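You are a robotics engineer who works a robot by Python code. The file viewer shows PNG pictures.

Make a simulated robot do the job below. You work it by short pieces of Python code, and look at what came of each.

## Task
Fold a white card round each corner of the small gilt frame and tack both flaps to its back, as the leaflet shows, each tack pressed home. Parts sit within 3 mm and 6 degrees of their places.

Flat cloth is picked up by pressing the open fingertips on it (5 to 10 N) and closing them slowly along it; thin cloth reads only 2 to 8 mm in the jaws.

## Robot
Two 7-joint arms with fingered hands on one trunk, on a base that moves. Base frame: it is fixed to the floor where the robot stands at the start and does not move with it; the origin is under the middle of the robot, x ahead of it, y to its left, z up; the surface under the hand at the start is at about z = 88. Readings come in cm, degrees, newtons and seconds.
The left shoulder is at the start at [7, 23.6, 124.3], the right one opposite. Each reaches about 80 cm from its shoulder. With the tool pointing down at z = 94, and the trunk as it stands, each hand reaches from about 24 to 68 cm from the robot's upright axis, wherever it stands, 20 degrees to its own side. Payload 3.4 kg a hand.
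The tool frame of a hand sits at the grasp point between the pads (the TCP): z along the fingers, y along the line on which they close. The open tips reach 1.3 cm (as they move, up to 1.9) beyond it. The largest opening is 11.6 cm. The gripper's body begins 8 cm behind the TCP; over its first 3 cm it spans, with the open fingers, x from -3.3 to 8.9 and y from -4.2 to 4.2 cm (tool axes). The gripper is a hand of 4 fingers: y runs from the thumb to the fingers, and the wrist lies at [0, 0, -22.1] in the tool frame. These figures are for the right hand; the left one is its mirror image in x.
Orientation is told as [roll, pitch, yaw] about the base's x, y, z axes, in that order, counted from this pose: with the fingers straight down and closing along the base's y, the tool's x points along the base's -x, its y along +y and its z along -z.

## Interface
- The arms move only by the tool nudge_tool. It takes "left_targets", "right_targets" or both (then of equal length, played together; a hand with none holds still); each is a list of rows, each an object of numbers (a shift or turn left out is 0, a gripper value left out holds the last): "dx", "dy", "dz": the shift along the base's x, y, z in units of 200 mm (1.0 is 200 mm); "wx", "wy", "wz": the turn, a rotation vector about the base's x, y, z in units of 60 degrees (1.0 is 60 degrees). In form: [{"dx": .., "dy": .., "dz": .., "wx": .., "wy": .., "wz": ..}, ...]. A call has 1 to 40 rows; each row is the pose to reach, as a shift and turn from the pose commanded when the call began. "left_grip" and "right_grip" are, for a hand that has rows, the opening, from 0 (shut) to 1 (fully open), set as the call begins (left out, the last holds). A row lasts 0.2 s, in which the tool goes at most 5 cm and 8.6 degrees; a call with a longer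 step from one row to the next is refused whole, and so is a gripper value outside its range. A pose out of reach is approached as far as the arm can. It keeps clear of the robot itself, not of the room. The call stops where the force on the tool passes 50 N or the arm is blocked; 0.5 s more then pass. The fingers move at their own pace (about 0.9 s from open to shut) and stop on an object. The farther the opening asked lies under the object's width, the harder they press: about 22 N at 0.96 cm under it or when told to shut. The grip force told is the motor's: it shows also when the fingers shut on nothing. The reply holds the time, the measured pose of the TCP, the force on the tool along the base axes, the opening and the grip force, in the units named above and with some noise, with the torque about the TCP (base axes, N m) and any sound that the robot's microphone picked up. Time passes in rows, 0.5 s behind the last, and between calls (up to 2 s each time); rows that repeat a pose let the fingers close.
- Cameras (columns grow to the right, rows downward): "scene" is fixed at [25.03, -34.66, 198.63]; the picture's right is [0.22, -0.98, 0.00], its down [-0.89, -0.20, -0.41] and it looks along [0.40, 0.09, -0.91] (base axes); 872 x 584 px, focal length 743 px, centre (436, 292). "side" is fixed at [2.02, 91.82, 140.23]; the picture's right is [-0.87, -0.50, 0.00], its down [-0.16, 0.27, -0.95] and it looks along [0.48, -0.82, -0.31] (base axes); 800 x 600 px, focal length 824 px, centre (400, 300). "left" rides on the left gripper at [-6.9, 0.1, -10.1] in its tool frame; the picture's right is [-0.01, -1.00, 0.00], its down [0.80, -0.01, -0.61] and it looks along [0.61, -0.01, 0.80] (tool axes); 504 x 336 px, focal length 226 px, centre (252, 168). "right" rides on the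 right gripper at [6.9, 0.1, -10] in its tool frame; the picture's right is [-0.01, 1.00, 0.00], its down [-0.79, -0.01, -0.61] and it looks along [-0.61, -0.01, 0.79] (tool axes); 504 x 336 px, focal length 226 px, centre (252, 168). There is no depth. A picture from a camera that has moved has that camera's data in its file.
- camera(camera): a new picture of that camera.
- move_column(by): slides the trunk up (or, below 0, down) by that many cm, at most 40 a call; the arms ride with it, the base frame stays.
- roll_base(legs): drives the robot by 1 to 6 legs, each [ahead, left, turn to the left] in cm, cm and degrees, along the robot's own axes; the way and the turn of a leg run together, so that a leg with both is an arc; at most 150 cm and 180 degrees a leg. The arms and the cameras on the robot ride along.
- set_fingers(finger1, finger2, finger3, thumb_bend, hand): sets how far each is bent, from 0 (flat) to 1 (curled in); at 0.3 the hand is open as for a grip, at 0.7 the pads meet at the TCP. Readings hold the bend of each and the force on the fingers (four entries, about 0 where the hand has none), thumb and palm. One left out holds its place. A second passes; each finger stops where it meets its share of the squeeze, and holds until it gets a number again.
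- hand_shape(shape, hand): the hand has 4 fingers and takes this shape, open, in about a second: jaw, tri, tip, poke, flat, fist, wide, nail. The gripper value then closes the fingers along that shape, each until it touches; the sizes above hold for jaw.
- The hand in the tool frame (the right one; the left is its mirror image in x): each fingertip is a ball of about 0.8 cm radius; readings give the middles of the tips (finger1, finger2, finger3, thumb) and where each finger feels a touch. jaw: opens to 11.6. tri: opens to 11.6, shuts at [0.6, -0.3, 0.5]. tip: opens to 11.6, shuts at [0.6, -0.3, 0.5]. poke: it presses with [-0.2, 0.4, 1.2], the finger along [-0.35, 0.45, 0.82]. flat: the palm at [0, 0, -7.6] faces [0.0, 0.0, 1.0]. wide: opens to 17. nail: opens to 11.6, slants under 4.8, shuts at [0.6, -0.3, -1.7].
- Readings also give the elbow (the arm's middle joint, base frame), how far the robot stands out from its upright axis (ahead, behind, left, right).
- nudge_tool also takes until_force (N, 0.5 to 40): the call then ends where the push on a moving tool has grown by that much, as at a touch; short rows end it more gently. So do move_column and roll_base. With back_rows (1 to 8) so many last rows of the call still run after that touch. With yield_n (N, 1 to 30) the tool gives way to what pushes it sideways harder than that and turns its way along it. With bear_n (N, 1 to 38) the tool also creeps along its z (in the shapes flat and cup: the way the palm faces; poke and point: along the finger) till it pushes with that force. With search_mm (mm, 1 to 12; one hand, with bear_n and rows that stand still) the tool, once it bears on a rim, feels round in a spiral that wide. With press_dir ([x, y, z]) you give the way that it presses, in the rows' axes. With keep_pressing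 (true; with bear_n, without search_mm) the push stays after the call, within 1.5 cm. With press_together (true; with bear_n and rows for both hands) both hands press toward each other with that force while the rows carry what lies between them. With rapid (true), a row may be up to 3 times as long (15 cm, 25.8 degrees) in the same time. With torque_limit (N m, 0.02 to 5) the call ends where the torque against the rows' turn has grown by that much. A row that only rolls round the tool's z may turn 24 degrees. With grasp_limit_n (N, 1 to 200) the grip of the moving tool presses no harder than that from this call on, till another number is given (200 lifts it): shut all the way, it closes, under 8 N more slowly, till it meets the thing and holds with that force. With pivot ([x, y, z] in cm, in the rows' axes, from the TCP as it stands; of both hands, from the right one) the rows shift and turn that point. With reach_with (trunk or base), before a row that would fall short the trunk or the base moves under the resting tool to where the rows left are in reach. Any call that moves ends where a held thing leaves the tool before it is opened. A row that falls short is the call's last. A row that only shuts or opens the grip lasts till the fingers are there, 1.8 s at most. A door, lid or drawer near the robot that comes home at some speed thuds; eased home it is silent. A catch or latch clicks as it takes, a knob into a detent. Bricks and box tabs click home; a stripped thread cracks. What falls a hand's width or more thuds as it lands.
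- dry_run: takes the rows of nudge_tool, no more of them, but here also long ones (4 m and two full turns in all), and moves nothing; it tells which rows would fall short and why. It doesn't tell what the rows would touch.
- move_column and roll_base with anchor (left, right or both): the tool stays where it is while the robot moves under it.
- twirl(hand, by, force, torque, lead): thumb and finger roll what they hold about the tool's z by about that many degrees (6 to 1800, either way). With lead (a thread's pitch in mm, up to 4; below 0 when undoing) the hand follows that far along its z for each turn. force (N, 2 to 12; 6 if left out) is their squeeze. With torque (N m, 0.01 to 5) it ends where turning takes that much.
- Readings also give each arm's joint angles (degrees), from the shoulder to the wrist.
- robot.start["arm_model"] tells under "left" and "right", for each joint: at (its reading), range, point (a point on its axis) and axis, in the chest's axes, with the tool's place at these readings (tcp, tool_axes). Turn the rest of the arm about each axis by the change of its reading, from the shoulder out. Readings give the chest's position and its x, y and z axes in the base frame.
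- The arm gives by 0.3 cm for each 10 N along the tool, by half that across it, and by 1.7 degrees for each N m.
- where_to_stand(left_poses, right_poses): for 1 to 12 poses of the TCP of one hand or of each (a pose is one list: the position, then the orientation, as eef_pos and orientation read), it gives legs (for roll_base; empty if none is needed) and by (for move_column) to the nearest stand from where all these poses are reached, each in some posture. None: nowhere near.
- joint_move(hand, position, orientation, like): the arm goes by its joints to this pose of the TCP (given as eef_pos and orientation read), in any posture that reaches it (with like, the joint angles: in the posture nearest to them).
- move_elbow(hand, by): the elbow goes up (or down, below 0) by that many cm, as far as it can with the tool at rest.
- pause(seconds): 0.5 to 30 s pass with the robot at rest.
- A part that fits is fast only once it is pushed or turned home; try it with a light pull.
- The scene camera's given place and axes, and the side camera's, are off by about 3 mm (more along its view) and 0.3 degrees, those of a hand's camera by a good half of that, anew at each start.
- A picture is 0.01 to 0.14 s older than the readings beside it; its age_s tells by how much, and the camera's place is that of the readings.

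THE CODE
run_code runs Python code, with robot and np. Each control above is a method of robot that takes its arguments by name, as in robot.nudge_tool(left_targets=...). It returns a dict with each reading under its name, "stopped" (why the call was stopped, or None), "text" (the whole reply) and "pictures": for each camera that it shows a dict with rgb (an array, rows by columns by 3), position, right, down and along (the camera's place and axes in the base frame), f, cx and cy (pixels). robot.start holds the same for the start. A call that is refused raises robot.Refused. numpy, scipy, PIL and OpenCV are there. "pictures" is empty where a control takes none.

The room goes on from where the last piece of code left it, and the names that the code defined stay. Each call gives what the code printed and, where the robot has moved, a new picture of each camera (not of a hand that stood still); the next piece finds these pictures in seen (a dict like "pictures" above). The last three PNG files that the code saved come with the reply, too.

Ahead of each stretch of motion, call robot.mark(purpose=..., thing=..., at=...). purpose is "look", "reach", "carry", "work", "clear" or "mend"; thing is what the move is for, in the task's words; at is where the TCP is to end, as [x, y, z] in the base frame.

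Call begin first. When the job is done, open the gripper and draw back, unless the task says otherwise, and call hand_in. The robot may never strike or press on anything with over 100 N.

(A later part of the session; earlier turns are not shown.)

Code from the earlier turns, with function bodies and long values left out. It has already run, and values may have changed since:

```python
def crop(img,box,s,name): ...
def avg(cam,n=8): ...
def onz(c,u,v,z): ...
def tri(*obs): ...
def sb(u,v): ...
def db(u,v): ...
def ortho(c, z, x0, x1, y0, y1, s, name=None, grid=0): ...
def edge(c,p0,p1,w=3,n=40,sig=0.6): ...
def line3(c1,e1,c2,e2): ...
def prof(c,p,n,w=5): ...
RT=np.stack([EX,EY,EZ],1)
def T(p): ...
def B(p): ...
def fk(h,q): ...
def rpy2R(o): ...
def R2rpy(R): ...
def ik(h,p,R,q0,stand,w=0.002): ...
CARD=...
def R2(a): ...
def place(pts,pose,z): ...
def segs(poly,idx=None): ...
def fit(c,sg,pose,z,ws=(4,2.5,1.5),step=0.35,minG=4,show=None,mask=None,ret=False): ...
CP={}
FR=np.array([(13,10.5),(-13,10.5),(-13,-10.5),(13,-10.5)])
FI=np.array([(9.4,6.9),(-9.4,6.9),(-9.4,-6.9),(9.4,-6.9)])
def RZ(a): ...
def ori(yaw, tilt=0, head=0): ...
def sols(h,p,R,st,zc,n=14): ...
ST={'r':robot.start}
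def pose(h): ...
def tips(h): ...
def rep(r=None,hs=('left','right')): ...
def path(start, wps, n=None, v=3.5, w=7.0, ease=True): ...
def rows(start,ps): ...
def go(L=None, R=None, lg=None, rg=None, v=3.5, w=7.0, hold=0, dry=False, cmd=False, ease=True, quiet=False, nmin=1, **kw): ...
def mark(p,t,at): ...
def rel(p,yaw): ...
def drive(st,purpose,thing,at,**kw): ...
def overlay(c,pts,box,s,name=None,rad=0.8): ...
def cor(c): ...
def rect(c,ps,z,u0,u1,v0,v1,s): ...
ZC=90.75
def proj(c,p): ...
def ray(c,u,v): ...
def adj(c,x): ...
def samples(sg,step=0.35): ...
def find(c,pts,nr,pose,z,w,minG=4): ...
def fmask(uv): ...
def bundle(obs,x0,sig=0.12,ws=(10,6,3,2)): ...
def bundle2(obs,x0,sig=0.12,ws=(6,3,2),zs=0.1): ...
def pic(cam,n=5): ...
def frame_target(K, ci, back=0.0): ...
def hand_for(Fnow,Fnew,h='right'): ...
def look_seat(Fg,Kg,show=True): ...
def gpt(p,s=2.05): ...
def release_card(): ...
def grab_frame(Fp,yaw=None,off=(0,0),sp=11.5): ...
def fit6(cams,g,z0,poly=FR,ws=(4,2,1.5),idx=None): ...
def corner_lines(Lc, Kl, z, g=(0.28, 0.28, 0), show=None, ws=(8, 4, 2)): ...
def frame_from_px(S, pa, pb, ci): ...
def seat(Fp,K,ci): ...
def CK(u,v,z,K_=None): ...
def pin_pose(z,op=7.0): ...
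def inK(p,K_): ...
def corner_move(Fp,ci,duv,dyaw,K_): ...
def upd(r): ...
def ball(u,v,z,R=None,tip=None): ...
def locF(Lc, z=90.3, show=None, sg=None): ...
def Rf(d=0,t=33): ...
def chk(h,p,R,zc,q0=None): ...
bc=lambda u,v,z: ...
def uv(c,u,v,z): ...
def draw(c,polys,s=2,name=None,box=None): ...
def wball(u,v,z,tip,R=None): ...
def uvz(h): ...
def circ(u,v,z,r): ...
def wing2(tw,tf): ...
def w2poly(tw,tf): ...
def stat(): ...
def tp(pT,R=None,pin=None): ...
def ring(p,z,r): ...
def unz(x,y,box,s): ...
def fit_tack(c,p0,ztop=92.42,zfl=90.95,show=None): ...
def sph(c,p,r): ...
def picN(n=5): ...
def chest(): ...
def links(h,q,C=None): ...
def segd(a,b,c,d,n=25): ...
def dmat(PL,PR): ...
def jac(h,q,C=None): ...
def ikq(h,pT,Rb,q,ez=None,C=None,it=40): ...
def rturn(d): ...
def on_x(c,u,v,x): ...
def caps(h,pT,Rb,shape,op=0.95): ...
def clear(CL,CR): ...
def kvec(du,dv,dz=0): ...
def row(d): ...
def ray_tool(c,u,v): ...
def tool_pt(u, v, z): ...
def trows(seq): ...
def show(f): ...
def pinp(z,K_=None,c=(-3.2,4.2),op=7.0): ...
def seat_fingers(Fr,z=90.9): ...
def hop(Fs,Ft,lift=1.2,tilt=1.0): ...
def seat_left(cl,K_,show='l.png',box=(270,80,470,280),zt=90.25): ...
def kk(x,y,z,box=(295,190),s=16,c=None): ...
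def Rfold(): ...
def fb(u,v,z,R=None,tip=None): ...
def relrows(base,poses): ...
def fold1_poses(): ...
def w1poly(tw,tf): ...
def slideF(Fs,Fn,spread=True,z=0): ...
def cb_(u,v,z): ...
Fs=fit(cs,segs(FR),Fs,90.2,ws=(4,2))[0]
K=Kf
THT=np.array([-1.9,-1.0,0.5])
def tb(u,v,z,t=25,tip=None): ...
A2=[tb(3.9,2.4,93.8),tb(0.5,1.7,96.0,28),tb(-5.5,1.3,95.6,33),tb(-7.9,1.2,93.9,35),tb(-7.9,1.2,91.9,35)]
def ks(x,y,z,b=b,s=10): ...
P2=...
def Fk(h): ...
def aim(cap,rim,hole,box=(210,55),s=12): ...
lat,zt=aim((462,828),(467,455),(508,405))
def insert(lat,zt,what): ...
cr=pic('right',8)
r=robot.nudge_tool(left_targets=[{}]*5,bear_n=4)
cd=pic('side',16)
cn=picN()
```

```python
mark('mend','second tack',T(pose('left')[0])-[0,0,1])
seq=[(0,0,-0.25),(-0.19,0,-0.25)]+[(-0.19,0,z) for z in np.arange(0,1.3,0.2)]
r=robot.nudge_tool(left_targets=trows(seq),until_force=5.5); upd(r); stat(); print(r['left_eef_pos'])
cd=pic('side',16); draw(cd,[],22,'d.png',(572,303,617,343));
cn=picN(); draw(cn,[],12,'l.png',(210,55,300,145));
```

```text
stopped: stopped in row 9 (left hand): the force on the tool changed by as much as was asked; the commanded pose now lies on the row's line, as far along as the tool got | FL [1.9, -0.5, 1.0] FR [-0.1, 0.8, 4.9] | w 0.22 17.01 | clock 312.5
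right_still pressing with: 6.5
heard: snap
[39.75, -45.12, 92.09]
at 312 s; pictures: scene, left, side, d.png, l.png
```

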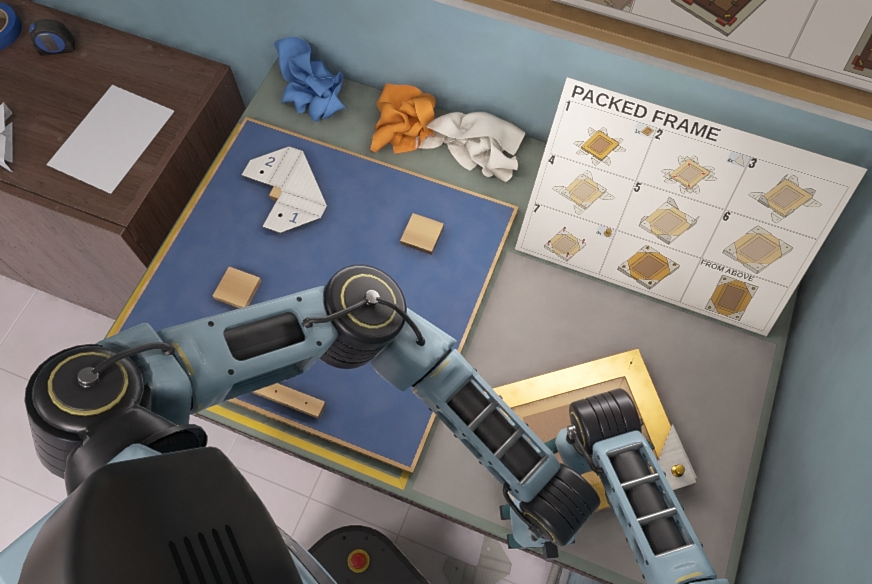

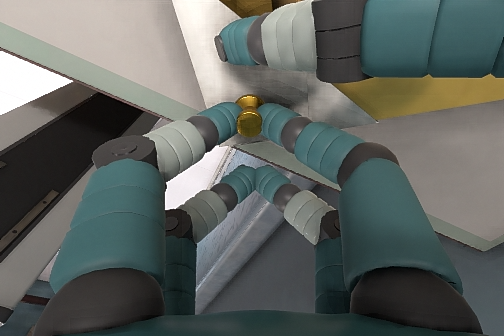

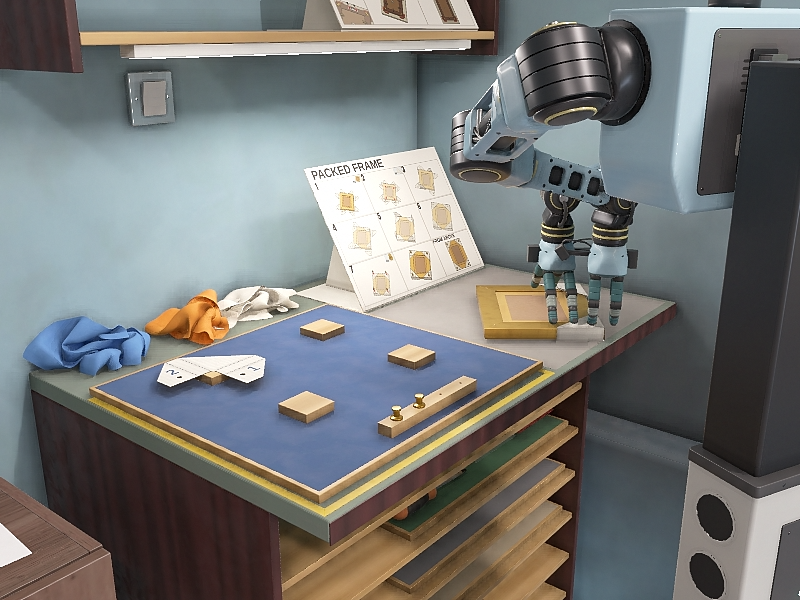

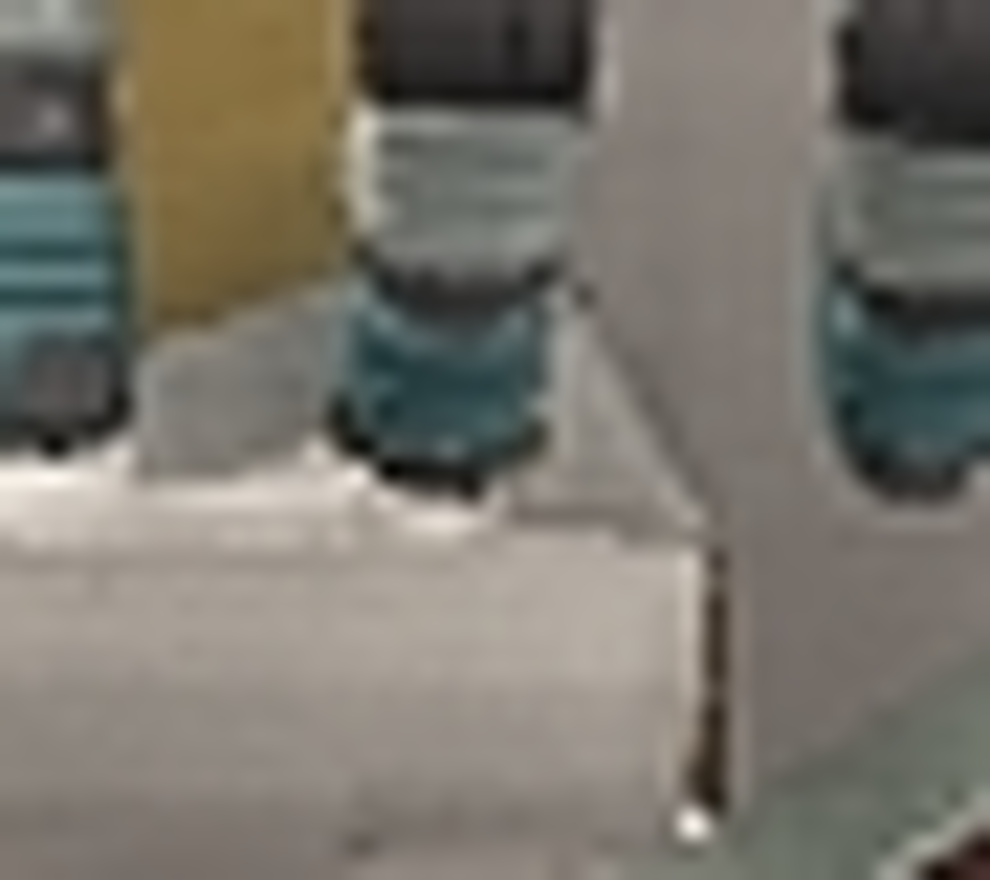

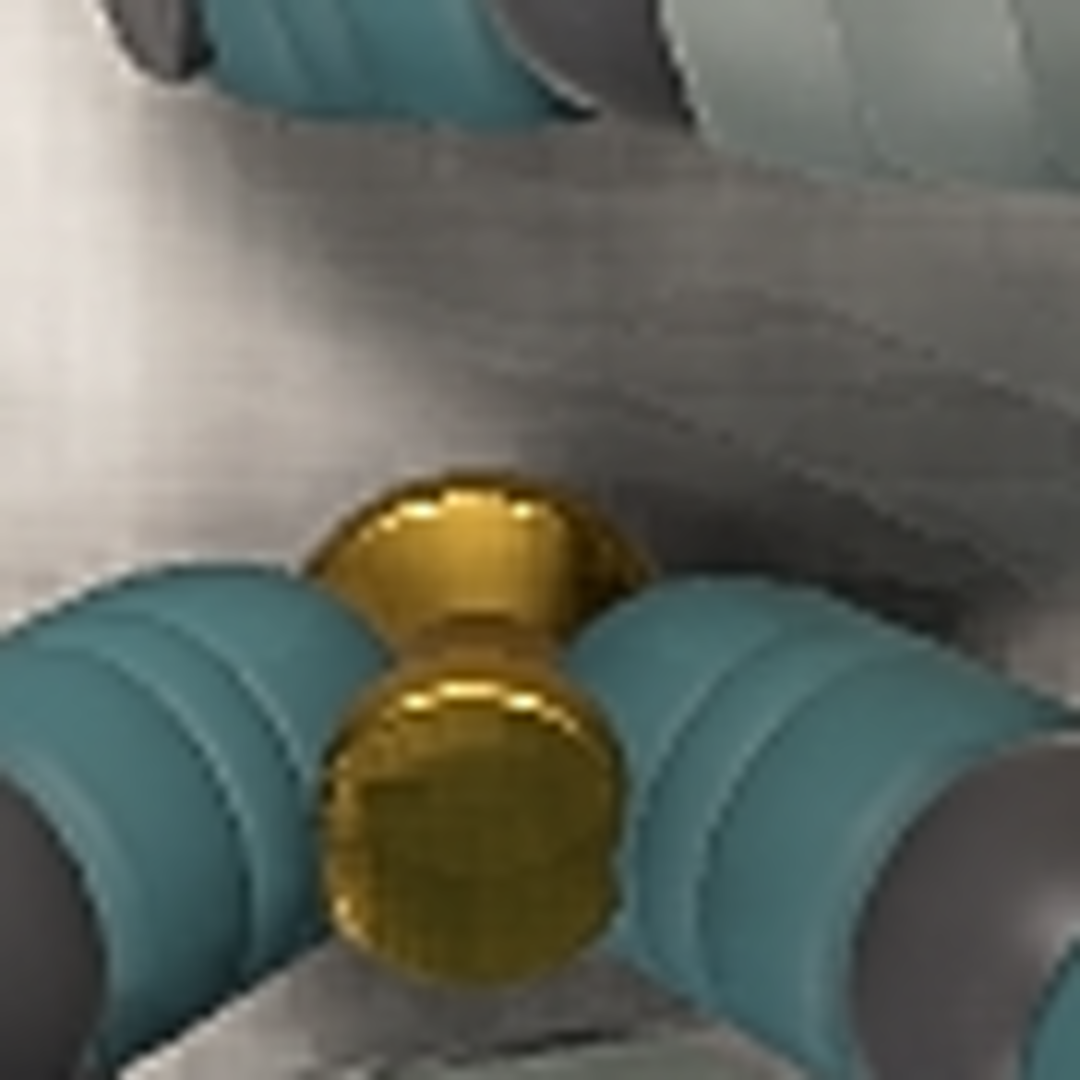

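```python
def home_and_pull(what):
    mark('work',what,T(pose('left')[0])-[0,0,0.2])
    r=robot.nudge_tool(left_targets=[{}]*5,bear_n=13); upd(r); stat(); print(r['left_eef_pos'],r.get('left_mean force'))
    f=r['left_wrist_force'][2]; h=0.04*f+0.12
    r=robot.nudge_tool(left_targets=[row([0,0,z]) for z in (h*.45,h*.8,h,h,h)]); upd(r); stat(); print(r['left_eef_pos'],r.get('left_mean force'))
home_and_pull('second tack')
```

```text
stopped: None | FL [0.6, 0.3, 12.5] FR [-1.0, 0.9, 7.2] | w 0.24 16.97 | clock 314.1
right_still pressing with: 6.5
[39.74, -45.1, 92.05] [0.56, -0.92, 10.38]
stopped: None | FL [-1.0, -0.3, -2.0] FR [-1.2, 0.3, 7.1] | w 0.15 16.98 | clock 315.8
right_still pressing with: 6.5
[39.71, -45.06, 92.13] [1.42, -1.06, -2.13]
at 316 s; pictures: scene, side
```

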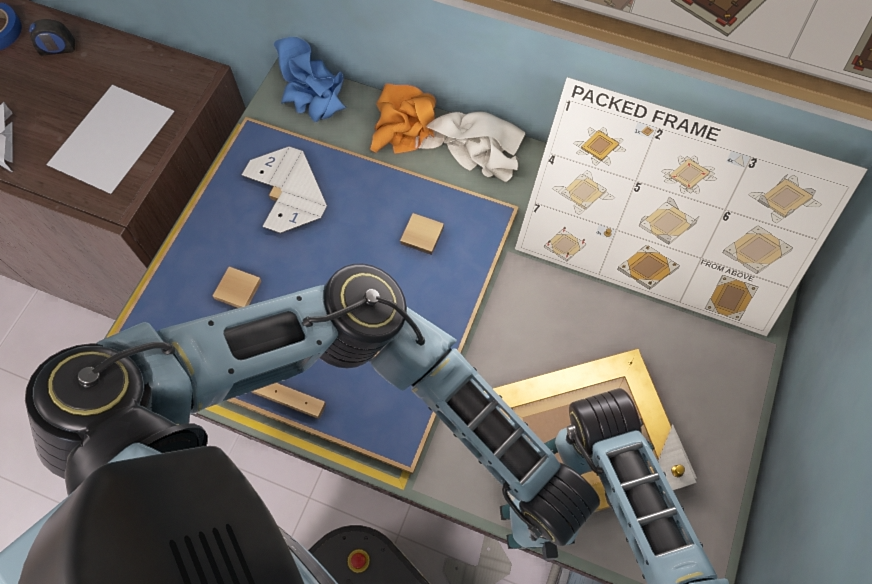

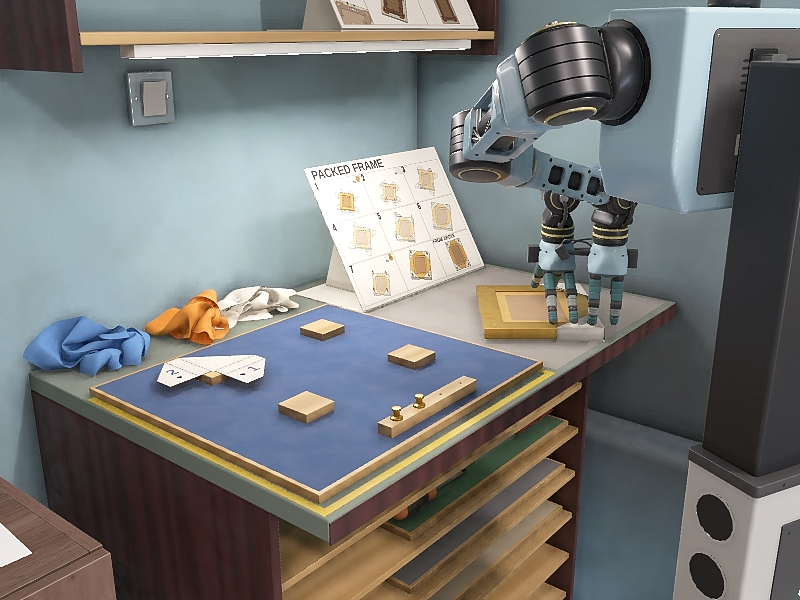

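```python
cs=pic('scene'); Fs=fit(cs,segs(FR),Fs,90.2,ws=(5,3,2))[0]; print(Fs)
def let_go_tack(what):
    p=T(pose('left')[0]); mark('clear',what,p+[0,0,3])
    r=robot.nudge_tool(left_targets=[row([0,0,z]) for z in (-0.1,-0.1,0.4,1.6,2.8)],left_grip=2.4/11.6); upd(r); stat()
let_go_tack('second tack')
cn=picN(); draw(cn,[],5,'l.png',(170,0,370,170));
Fp=Fs+[0.1,0.25,-0.3]
pR=T(pose('right')[0]); pL=T(pose('left')[0])
RW=[(pR+[0.1,0,2.2],None),(np.r_[Fp[:2],94.0],ori(Fp[2]))]
LW=[(pL+[-1.5,2.5,2],None),(np.array([46.5,-24,100.5]),ori(35)),(np.array([64,3,106.5]),ori(45))]
t_=go(L=LW,R=RW,dry=True); print(t_)
if t_.startswith('every'):
    mark('reach','third white card and the frame',RW[-1][0])
    go(L=LW,R=RW,lg=10,grasp_limit_n=200,quiet=True); stat()
    r=robot.hand_shape(shape='jaw',hand='right'); upd(r)
    r=robot.move_column(by=124-r['chest position'][2],anchor='right'); upd(r); stat()
    print(T(pose('left')[0]),T(pose('right')[0]),T(np.array(r['right_elbow'])),r['chest position'])
    cr=pic('right'); print(fit(cr,segs(FR)+segs(FI),Fp,90.2,ws=(8,4,2),mask=fmask,show='r.png'))
```

```text
[ 61.33 -41.44 127.17]
stopped: None | FL [0.1, -0.2, -0.4] FR [-0.5, 1.4, 7.0] | w 2.41 17.0 | clock 317.4
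right_still pressing with: 6.5
every row is in reach
left fingertips at the last pose, as now bent (base frame): [[64.0, -4.0, 105.9], [61.0, -6.3, 106.0], [63.3, -9.5, 106.0], [66.4, -7.3, 105.9]]
right fingertips at the last pose, as now bent (base frame): [[47.3, -56.3, 94.8], [45.5, -53.0, 94.9], [62.1, -44.0, 95.3], [63.8, -47.4, 95.3]]
stopped: None | FL [-1.0, -0.3, 0.1] FR [-0.7, -1.0, -0.7] | w 10.13 16.99 | clock 321.9
stopped: None | FL [0.0, 0.1, -0.1] FR [-0.1, -0.9, -0.2] | w 10.13 11.56 | clock 325.2
[64.06  2.89 95.09] [ 61.63 -41.23  93.76] [ 34.94 -57.22 119.41] [15.99, -17.45, 123.96]
(array([ 61.34, -41.19, 126.98]), 124, 444, 0.28)
at 325 s; pictures: scene, right, left, side, l.png, r.png
```

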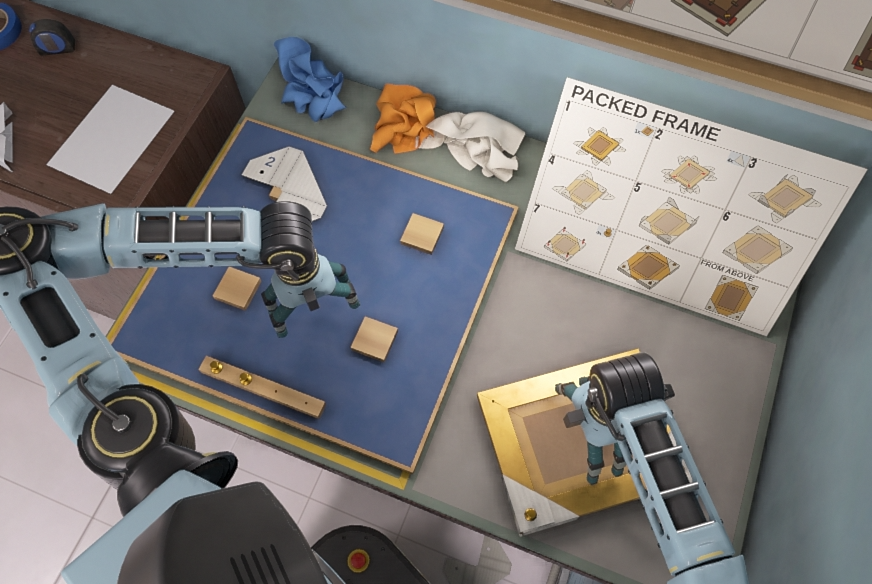

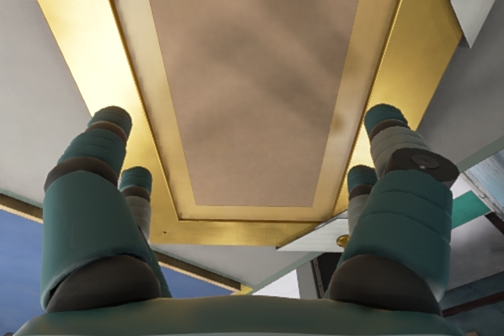

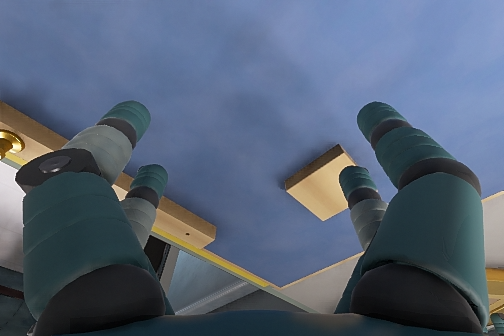

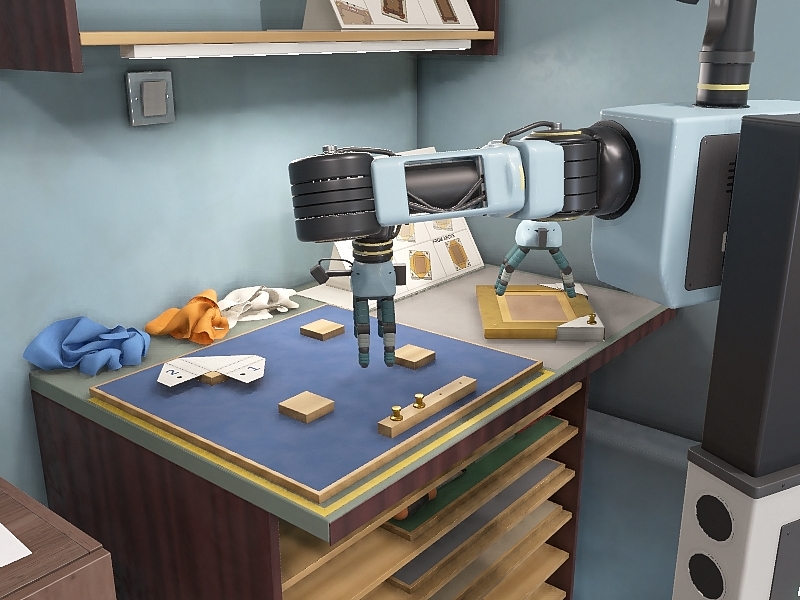

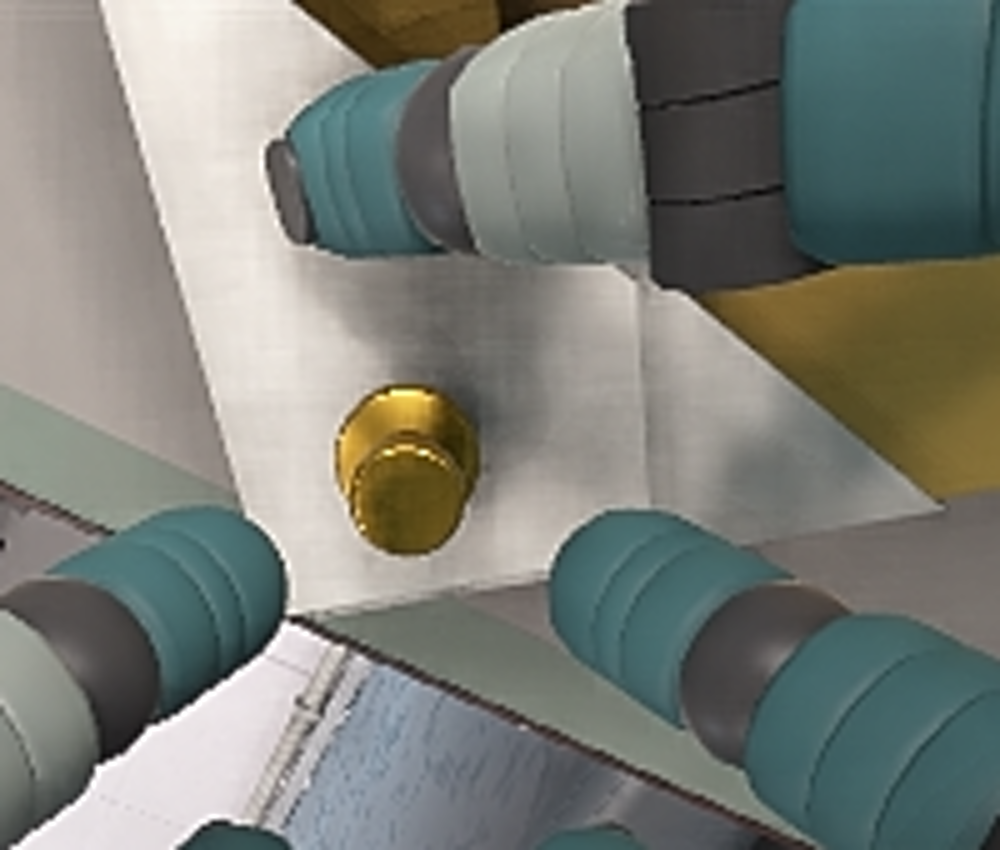

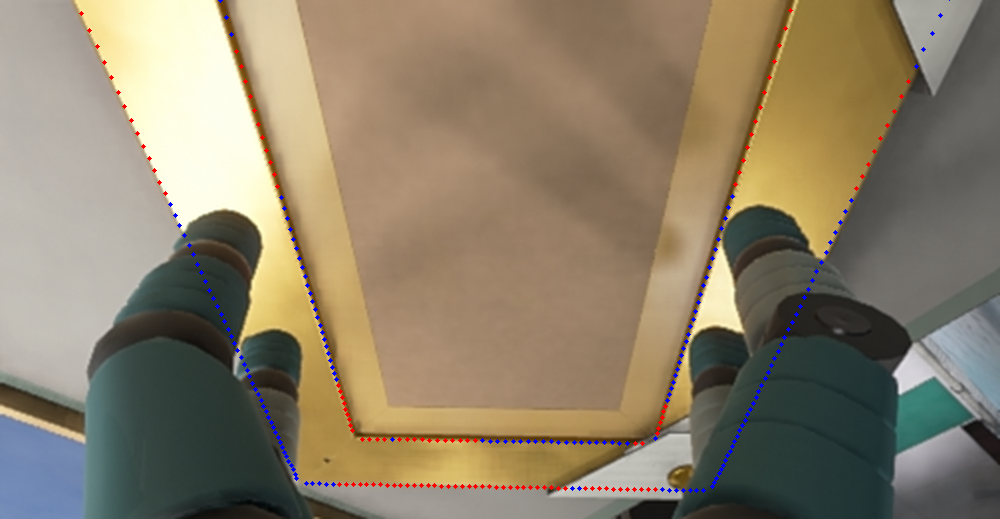

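```python
import inspect
from PIL import Image
cs=pic('scene'); Image.fromarray(cs['rgb']).resize((1744,1168),Image.LANCZOS).save('s.png')
cd=pic('side'); Image.fromarray(cd['rgb']).save('d.png')
```

```text
at 325 s; pictures: s.png, d.png
```

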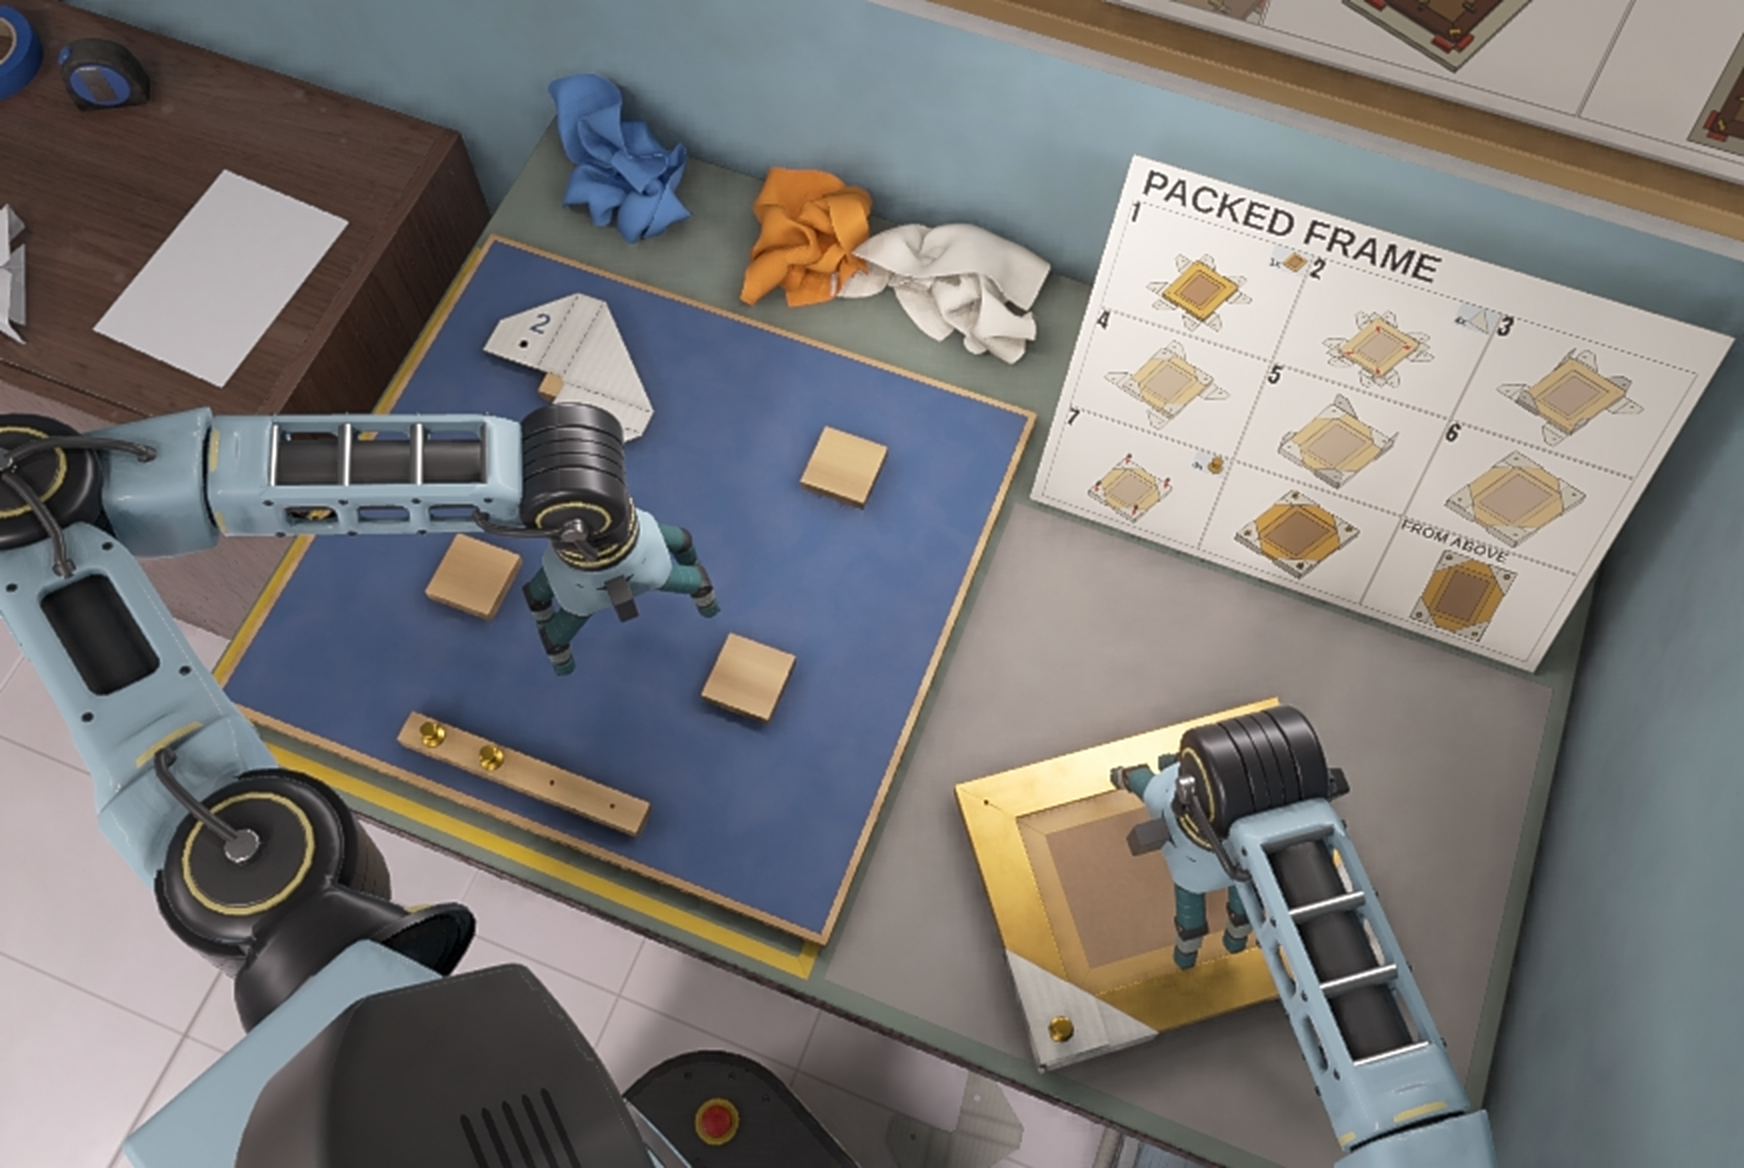

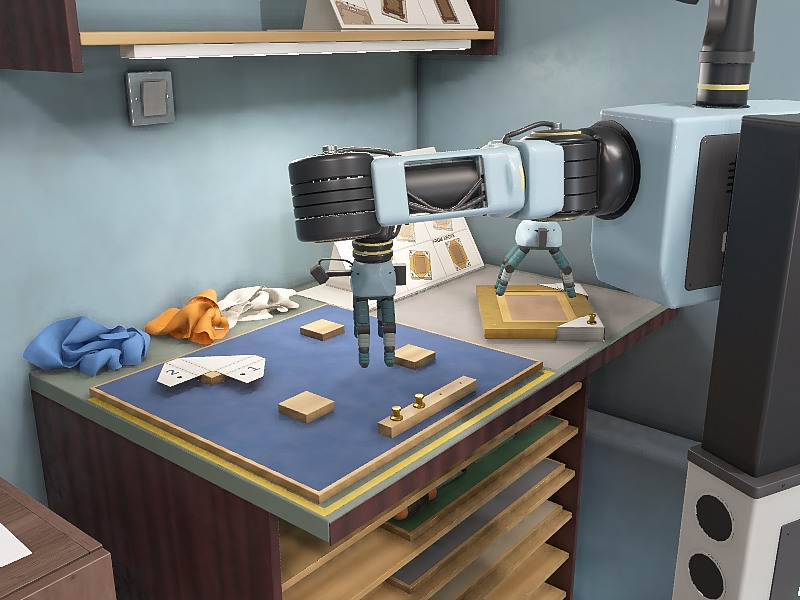

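```python
for nm in ['CARD','MC','FR','FI','WG2','TR','S1_','P1','OW','AW','K','Ks','Fs','Fr','CP','WT1','WT2','PIN','TK','ZK','ZC','SG1']:
    v=globals().get(nm)
    try: print(nm, np.round(np.array(v,dtype=float),2).tolist())
    except Exception: print(nm, v)
```

```text
CARD [[0.16, 8.67], [-2.48, 8.67], [-7.5, 3.62], [-7.5, 0.38], [0.1, 0.38], [0.39, 0.1], [0.39, -7.32], [3.64, -7.32], [8.68, -2.28], [8.68, 0.15]]
MC [[0.16, -8.67], [-2.48, -8.67], [-7.5, -3.62], [-7.5, -0.38], [0.1, -0.38], [0.39, -0.1], [0.39, 7.32], [3.64, 7.32], [8.68, 2.28], [8.68, -0.15]]
FR [[13.0, 10.5], [-13.0, 10.5], [-13.0, -10.5], [13.0, -10.5]]
FI [[9.4, 6.9], [-9.4, 6.9], [-9.4, -6.9], [9.4, -6.9]]
WG2 [[-8.7, 1.7, 88.5], [-7.3, 1.7, 85.5], [-7.1, 0.9, 86.9], [-6.5, 0.7, 88.8], [-5.4, 0.7, 90.55], [-4.0, 0.7, 92.0], [-2.3, 0.7, 92.9], [-0.2, 0.7, 93.1], [-2.5, 0.7, 94.0], [-4.6, 0.7, 96.0]]
TR [[-2.4, 0.7, 93.3], [-4.6, 0.3, 93.2], [-4.9, -1.5, 92.6], [-2.9, -5.0, 89.5], [-1.9, -5.6, 87.5], [-1.6, -5.6, 85.7], [0.9, -5.6, 85.25]]
S1_ [[1.0, -5.6, 87.3], [1.1, -5.2, 89.2], [1.2, -3.9, 90.9], [1.3, -2.4, 92.2], [1.5, -0.95, 92.9], [1.8, -0.3, 93.0]]
P1 [[1.3, -5.9, 92.65], [1.4, -4.95, 93.35], [1.4, -3.85, 93.8], [1.4, -2.65, 93.9], [1.5, -1.0, 93.75], [1.6, 0.4, 93.45], [1.7, 1.5, 93.0], [1.8, 2.4, 92.35], [1.9, 3.0, 91.55]]
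OW [44.8, -37.1]
AW -7.5
K [44.49, -37.27, -53.04]
Ks [44.76, -37.49, -51.85]
Fs [61.33, -41.44, 127.17]
Fr [61.67, -40.96, 125.66]
CP {'A': array([ 82.64,  18.55, -89.85]), 'B': array([ 83.58,  -6.16, -89.82]), 'C': array([ 63.06,  18.13, -89.86]), 'D': array([ 63.63,  -5.47, -89.87])}
WT1 [1.87, 9.32, -1.3]
WT2 [-1.93, 9.32, -1.3]
PIN [-1.9, 0.0, 0.5]
TK [50.86, 3.89]
ZK 88.15
ZC 90.75
SG1 [[[0.39, 3.2], [0.39, 5.19]], [[0.39, 5.19], [3.64, 5.19]], [[3.64, 5.19], [8.2, 0.63]]]
at 325 s; pictures: none, as the robot has not moved
```

```python
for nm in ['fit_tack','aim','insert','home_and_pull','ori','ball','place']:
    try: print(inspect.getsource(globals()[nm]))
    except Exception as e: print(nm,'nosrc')
for nm in ['F1TIP','THT','FCL','SEAT','F0']:
    print(nm,globals().get(nm))
def show_list(Lst,tip):
    for p,R in Lst:
        b=B(p)+R@np.array(tip); 
        ax=R[:,2]
        print(inK(b,K).round(2),'tilt',round(float(np.degrees(np.arccos(-ax[2]))),1), R2rpy(RT.T@R).round(1))
print('A2'); show_list(A2,THT)
print('P2'); show_list(P2,THT)
import linecache
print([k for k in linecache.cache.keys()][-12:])
```

```text
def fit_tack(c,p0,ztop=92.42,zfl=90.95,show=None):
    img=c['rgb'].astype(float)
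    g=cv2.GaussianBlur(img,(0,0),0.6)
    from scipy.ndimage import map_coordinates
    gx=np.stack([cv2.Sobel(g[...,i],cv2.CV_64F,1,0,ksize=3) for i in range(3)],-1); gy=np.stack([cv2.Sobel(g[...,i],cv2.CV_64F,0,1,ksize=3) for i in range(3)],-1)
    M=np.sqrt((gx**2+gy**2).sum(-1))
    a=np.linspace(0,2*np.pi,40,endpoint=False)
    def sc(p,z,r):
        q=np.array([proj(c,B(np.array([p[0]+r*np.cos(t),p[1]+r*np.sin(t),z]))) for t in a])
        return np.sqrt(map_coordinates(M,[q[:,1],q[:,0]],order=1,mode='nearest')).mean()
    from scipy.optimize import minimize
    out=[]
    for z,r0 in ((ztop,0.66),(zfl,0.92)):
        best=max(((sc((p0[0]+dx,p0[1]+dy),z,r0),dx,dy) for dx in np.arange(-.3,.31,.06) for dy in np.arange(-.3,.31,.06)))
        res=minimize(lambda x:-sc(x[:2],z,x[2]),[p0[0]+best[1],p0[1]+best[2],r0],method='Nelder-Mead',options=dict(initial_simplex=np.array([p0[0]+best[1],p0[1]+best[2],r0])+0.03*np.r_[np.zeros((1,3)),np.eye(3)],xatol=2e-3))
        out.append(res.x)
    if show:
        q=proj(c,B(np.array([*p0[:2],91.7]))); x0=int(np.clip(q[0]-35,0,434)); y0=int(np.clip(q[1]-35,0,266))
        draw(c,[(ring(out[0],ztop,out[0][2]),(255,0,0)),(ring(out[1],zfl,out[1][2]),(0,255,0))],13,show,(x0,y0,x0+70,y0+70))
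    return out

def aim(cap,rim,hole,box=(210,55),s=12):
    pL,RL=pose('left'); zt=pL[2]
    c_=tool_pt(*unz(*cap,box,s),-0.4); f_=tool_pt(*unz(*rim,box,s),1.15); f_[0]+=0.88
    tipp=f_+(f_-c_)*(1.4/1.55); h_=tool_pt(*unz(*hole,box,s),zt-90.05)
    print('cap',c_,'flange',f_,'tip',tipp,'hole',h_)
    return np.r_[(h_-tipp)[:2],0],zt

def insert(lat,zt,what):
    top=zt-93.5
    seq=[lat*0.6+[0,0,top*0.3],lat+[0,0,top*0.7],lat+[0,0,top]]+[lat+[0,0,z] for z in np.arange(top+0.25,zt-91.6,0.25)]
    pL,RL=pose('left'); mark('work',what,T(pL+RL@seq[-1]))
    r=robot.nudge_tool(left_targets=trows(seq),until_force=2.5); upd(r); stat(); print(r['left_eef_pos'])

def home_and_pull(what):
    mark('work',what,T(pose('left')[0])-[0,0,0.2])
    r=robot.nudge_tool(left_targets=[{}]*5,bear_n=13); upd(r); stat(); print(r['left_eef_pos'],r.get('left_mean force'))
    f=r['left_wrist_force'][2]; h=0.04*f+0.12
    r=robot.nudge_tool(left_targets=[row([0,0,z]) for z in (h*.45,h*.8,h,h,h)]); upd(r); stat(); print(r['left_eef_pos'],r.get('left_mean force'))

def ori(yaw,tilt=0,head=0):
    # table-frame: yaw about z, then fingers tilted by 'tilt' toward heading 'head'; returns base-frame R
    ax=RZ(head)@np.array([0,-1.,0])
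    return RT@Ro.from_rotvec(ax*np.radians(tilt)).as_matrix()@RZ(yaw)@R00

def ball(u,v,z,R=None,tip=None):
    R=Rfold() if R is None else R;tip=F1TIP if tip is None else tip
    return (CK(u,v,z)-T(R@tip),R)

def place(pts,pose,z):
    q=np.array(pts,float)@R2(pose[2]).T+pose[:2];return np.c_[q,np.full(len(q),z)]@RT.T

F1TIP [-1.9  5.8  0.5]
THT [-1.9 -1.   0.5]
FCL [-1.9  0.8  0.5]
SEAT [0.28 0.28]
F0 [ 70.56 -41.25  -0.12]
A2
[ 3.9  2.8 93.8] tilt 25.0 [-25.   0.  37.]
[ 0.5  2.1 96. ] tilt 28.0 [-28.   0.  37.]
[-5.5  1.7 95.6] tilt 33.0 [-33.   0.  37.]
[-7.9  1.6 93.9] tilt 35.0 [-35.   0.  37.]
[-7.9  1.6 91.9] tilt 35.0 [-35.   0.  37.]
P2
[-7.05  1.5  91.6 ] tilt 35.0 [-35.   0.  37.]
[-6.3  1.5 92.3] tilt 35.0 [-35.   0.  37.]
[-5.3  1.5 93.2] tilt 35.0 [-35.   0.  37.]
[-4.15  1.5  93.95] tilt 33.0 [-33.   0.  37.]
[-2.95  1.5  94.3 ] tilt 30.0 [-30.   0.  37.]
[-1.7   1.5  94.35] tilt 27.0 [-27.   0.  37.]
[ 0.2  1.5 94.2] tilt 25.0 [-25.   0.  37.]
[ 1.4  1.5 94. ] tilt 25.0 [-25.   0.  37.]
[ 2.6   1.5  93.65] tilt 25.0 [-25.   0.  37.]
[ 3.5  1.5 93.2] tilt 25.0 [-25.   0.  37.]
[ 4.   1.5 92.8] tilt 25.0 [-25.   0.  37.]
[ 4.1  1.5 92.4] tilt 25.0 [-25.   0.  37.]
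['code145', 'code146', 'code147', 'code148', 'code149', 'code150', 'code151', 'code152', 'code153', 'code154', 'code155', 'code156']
at 325 s; pictures: none, as the robot has not moved
```

```python
Fp=np.array([61.34,-41.19,126.98])
qR=np.array(ST['r']['right_joint angles'])
for p,y in (((61.3,-41.2,90.9),127),((64.8,-40.4,90.9),138),((68.3,-39.4,90.9),175),((69.3,-39,90.9),221),((61.9,-37.2,90.9),218)):
    qR,P_,e=ikq('right',np.array(p),ori(y),qR); print(p,y,qR.round(),P_[3].round(1),round(e,2))
print(np.array(robot.start['arm_model']['right']['range']).round())
g=gpt(CP['A']); print(g)
LW=[(np.array([72,9,96.5]),ori(45.1)),(np.r_[g[:2],96.5],ori(CP['A'][2]+135))]
RW=[(np.r_[Fp[:2],92.6],ori(Fp[2])),(np.r_[Fp[:2],91.6],ori(Fp[2]))]
t_=go(L=LW+[(g,ori(45.1))],R=RW,dry=True); print(t_)
if t_.startswith('every'):
    mark('reach','third white card and the frame',LW[-1][0])
    go(L=LW,R=RW,lg=10,rg=10.3,grasp_limit_n=200,quiet=True); stat()
cl=pic('left'); cr=pic('right')
fa=fit(cl,segs(CARD),CP['A'],ZC,ws=(8,4,2),mask=fmask,show='l.png'); print(fa)
cn=picN(); print(fit(cn,segs(CARD),CP['A'],ZC+0.1,ws=(12,6,4,2),mask=fmask))
print(fit(cr,segs(FR)+segs(FI),Fp,90.2,ws=(8,4,2),mask=fmask,show='r.png'))
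```

```text
(61.3, -41.2, 90.9) 127 [  78.   21.  -93.   80. -100.   81.   -1.] [ 35.3 -56.3 118.4] 0.0
(64.8, -40.4, 90.9) 138 [ 79.  13. -93.  67. -98.  80. -17.] [ 37.6 -53.1 118.5] 0.0
(68.3, -39.4, 90.9) 175 [ 79.   3. -93.  50. -96.  80. -61.] [ 39.8 -48.8 118.6] 0.0
(69.3, -39, 90.9) 221 [  79.   -1.  -94.   44.  -95.   80. -110.] [ 40.5 -47.1 118.7] 0.0
(61.9, -37.2, 90.9) 218 [ 80.  15. -96.  78. -98.  80. -88.] [ 37.2 -54.  118.9] 0.0
[[ -66.  170.]
 [ -23.  147.]
 [-147.  147.]
 [   2.  144.]
 [-164.  164.]
 [-115.  115.]
 [-172.  172.]]
[84.1  17.11 90.95]
every row is in reach
left fingertips at the last pose, as now bent (base frame): [[83.8, 10.0, 90.4], [80.8, 7.7, 90.4], [87.6, -1.6, 90.4], [90.7, 0.7, 90.4]]
right fingertips at the last pose, as now bent (base frame): [[49.5, -54.8, 91.0], [47.6, -51.5, 91.0], [59.4, -45.2, 91.1], [61.1, -48.6, 91.0]]
stopped: None | FL [0.5, 0.3, -0.3] FR [-0.6, -0.1, 0.9] | w 10.13 10.37 | clock 327.8
(array([ 82.7 ,  18.67, -89.97]), 106, 139, 0.21)
(array([ 82.85,  19.04, -90.07]), 98, 139, 0.3)
(array([ 61.53, -41.07, 126.7 ]), 101, 444, 0.14)
at 328 s; pictures: scene, right, left, side, l.png, r.png
```

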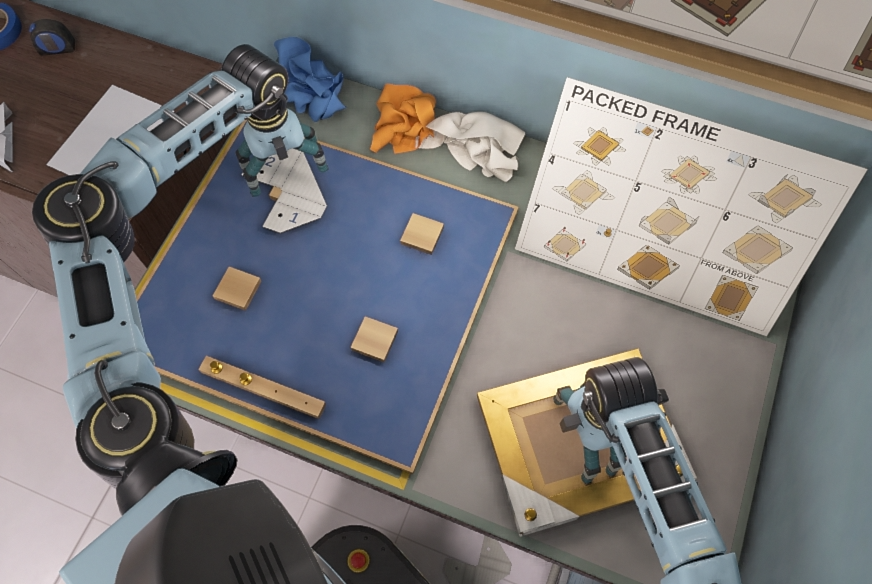

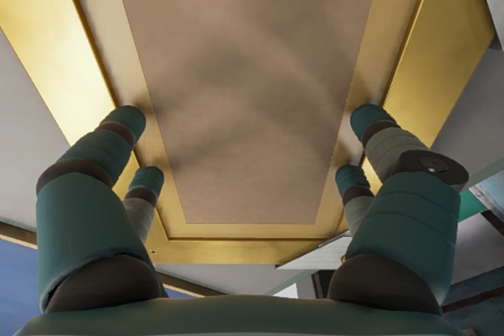

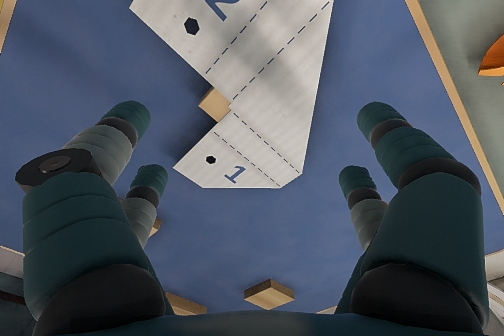

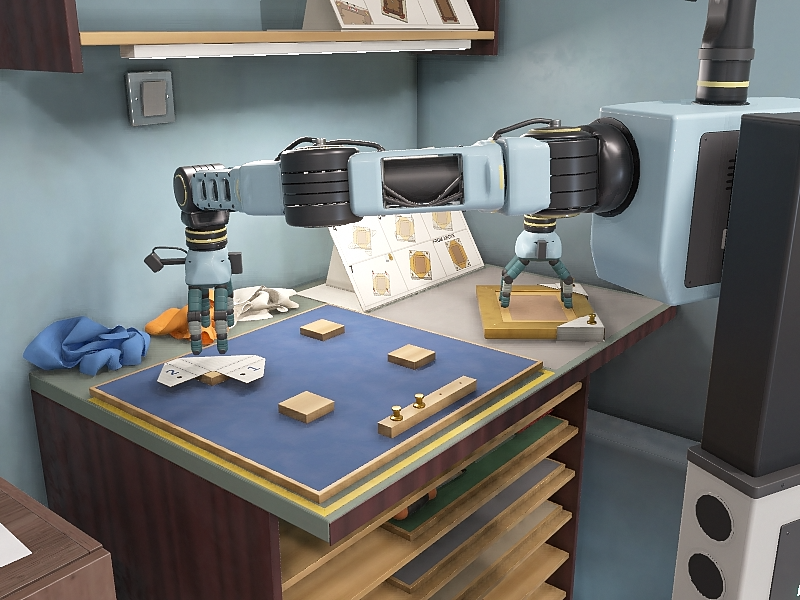

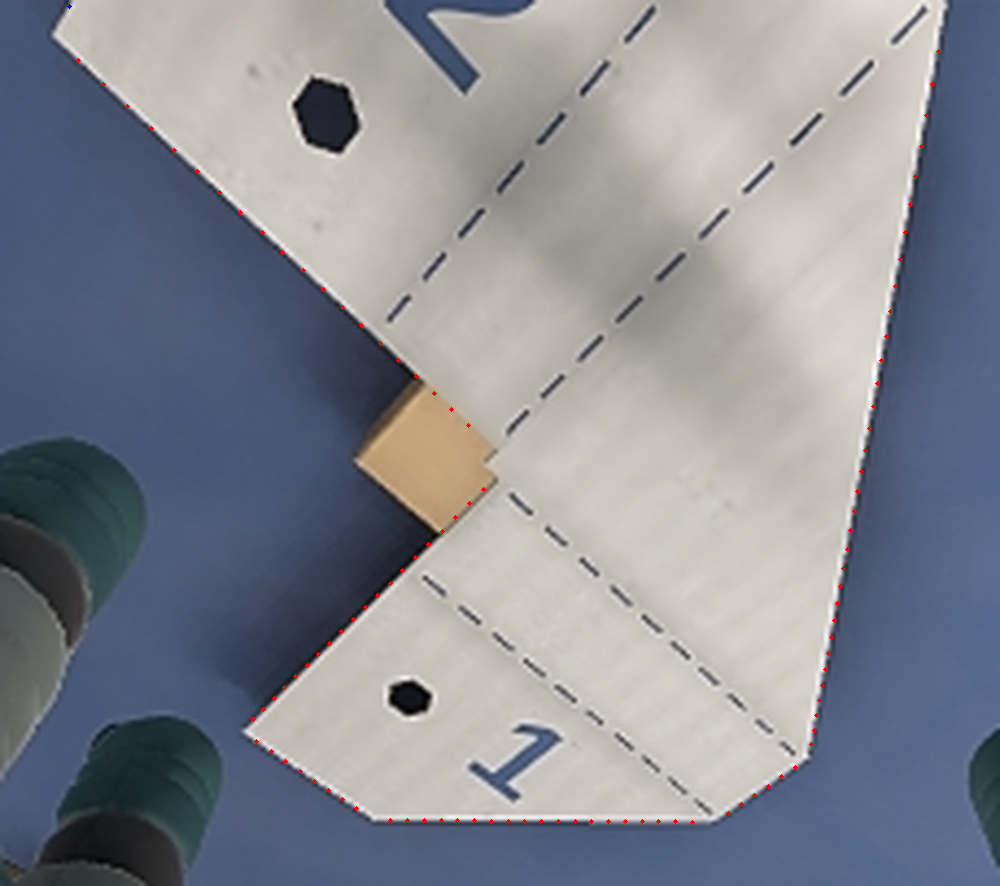

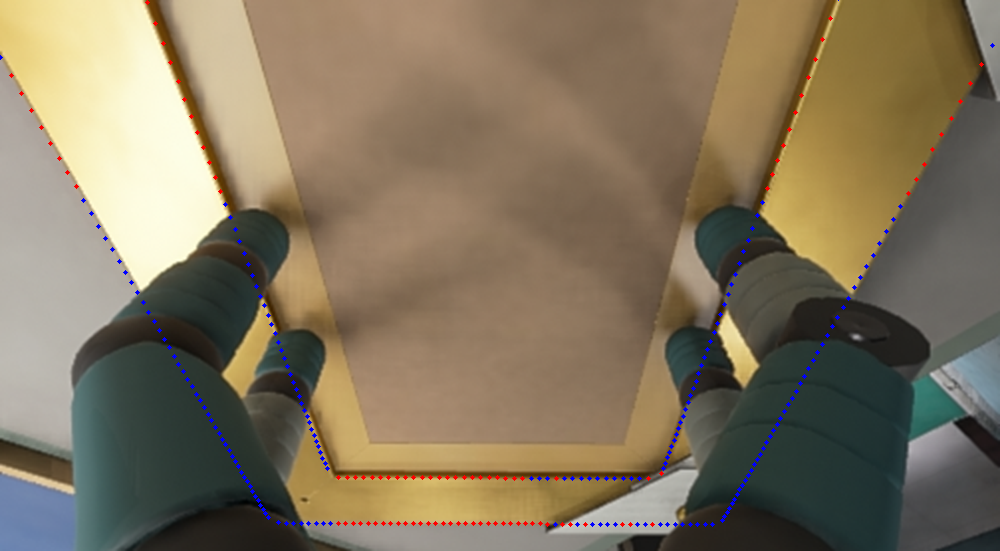

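```python
Fp=np.array([61.48,-41.1,126.8]); ca=np.array([82.78,18.86,-89.97])
g=gpt(ca)
mark('reach','third white card and the frame',g)
go(L=[(np.r_[g[:2],93.0],ori(ca[2]+135)),(g,ori(ca[2]+135))],R=[(np.r_[Fp[:2],91.3],ori(Fp[2])),(np.r_[Fp[:2],90.92],ori(Fp[2]))],v=1.1,quiet=True); stat()
if ST['r']['stopped'] is None:
    go(L=[(g,ori(ca[2]+135))],lg=6.8,grasp_limit_n=2.5,hold=5,quiet=True); stat()
r=ST['r']; print(r['left_fingertips'],r.get('left_touch'),r['left_finger forces'],r['right_finger forces'],r['right_fingertips'],T(pose('right')[0]))
cl=pic('left'); print(fit(cl,segs(CARD),ca,ZC,ws=(10,6,4,2),mask=fmask,show='l.png'))
Fk_=np.array([69.3,-39.0,218.9])
RW=[hand_for(Fp,np.array(x)) for x in ((64.6,-40.6,138),(68.3,-39.4,175),(69.3,-39.0,221))]
print(RW[0][0],RW[-1][0], go(R=RW,v=1.3,w=5.5,dry=True))
```

```text
stopped: None | FL [0.4, -0.4, 0.2] FR [1.0, -0.4, 3.9] | w 10.13 10.23 | clock 329.9
stopped: None | FL [-1.3, -0.5, 0.1] FR [-0.4, -0.6, 3.6] | w 7.3 10.22 | clock 331.7
[[-1.88, 4.39, 0.52], [1.94, 4.38, 0.48], [1.86, -4.48, 0.45], [-1.9, -4.58, 0.46]] [[-2.29, 4.03, 0.25], [2.35, 4.04, 0.2], [1.94, -3.95, 0.07], [-1.92, -3.87, 0.11]] [2.1, 2.0, 1.9, 0.0, 1.7, 0.0] [2.4, 0.8, 1.0, 0.1, 0.4, 0.0] [[1.94, 5.93, 0.46], [-1.83, 5.83, 0.5], [-1.88, -5.91, 0.4], [1.88, -6.07, 0.34]] [ 61.62 -41.08  91.11]
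(array([ 82.44,  18.65, -90.26]), 81, 139, 0.19)
[ 64.73 -40.56  91.11] [ 69.27 -38.86  91.11] every row is in reach
right fingertips at the last pose, as now bent (base frame): [[67.3, -53.1, 90.4], [64.1, -55.0, 90.4], [57.8, -45.0, 90.5], [61.0, -42.9, 90.5]]
at 332 s; pictures: scene, right, left, side, l.png
```

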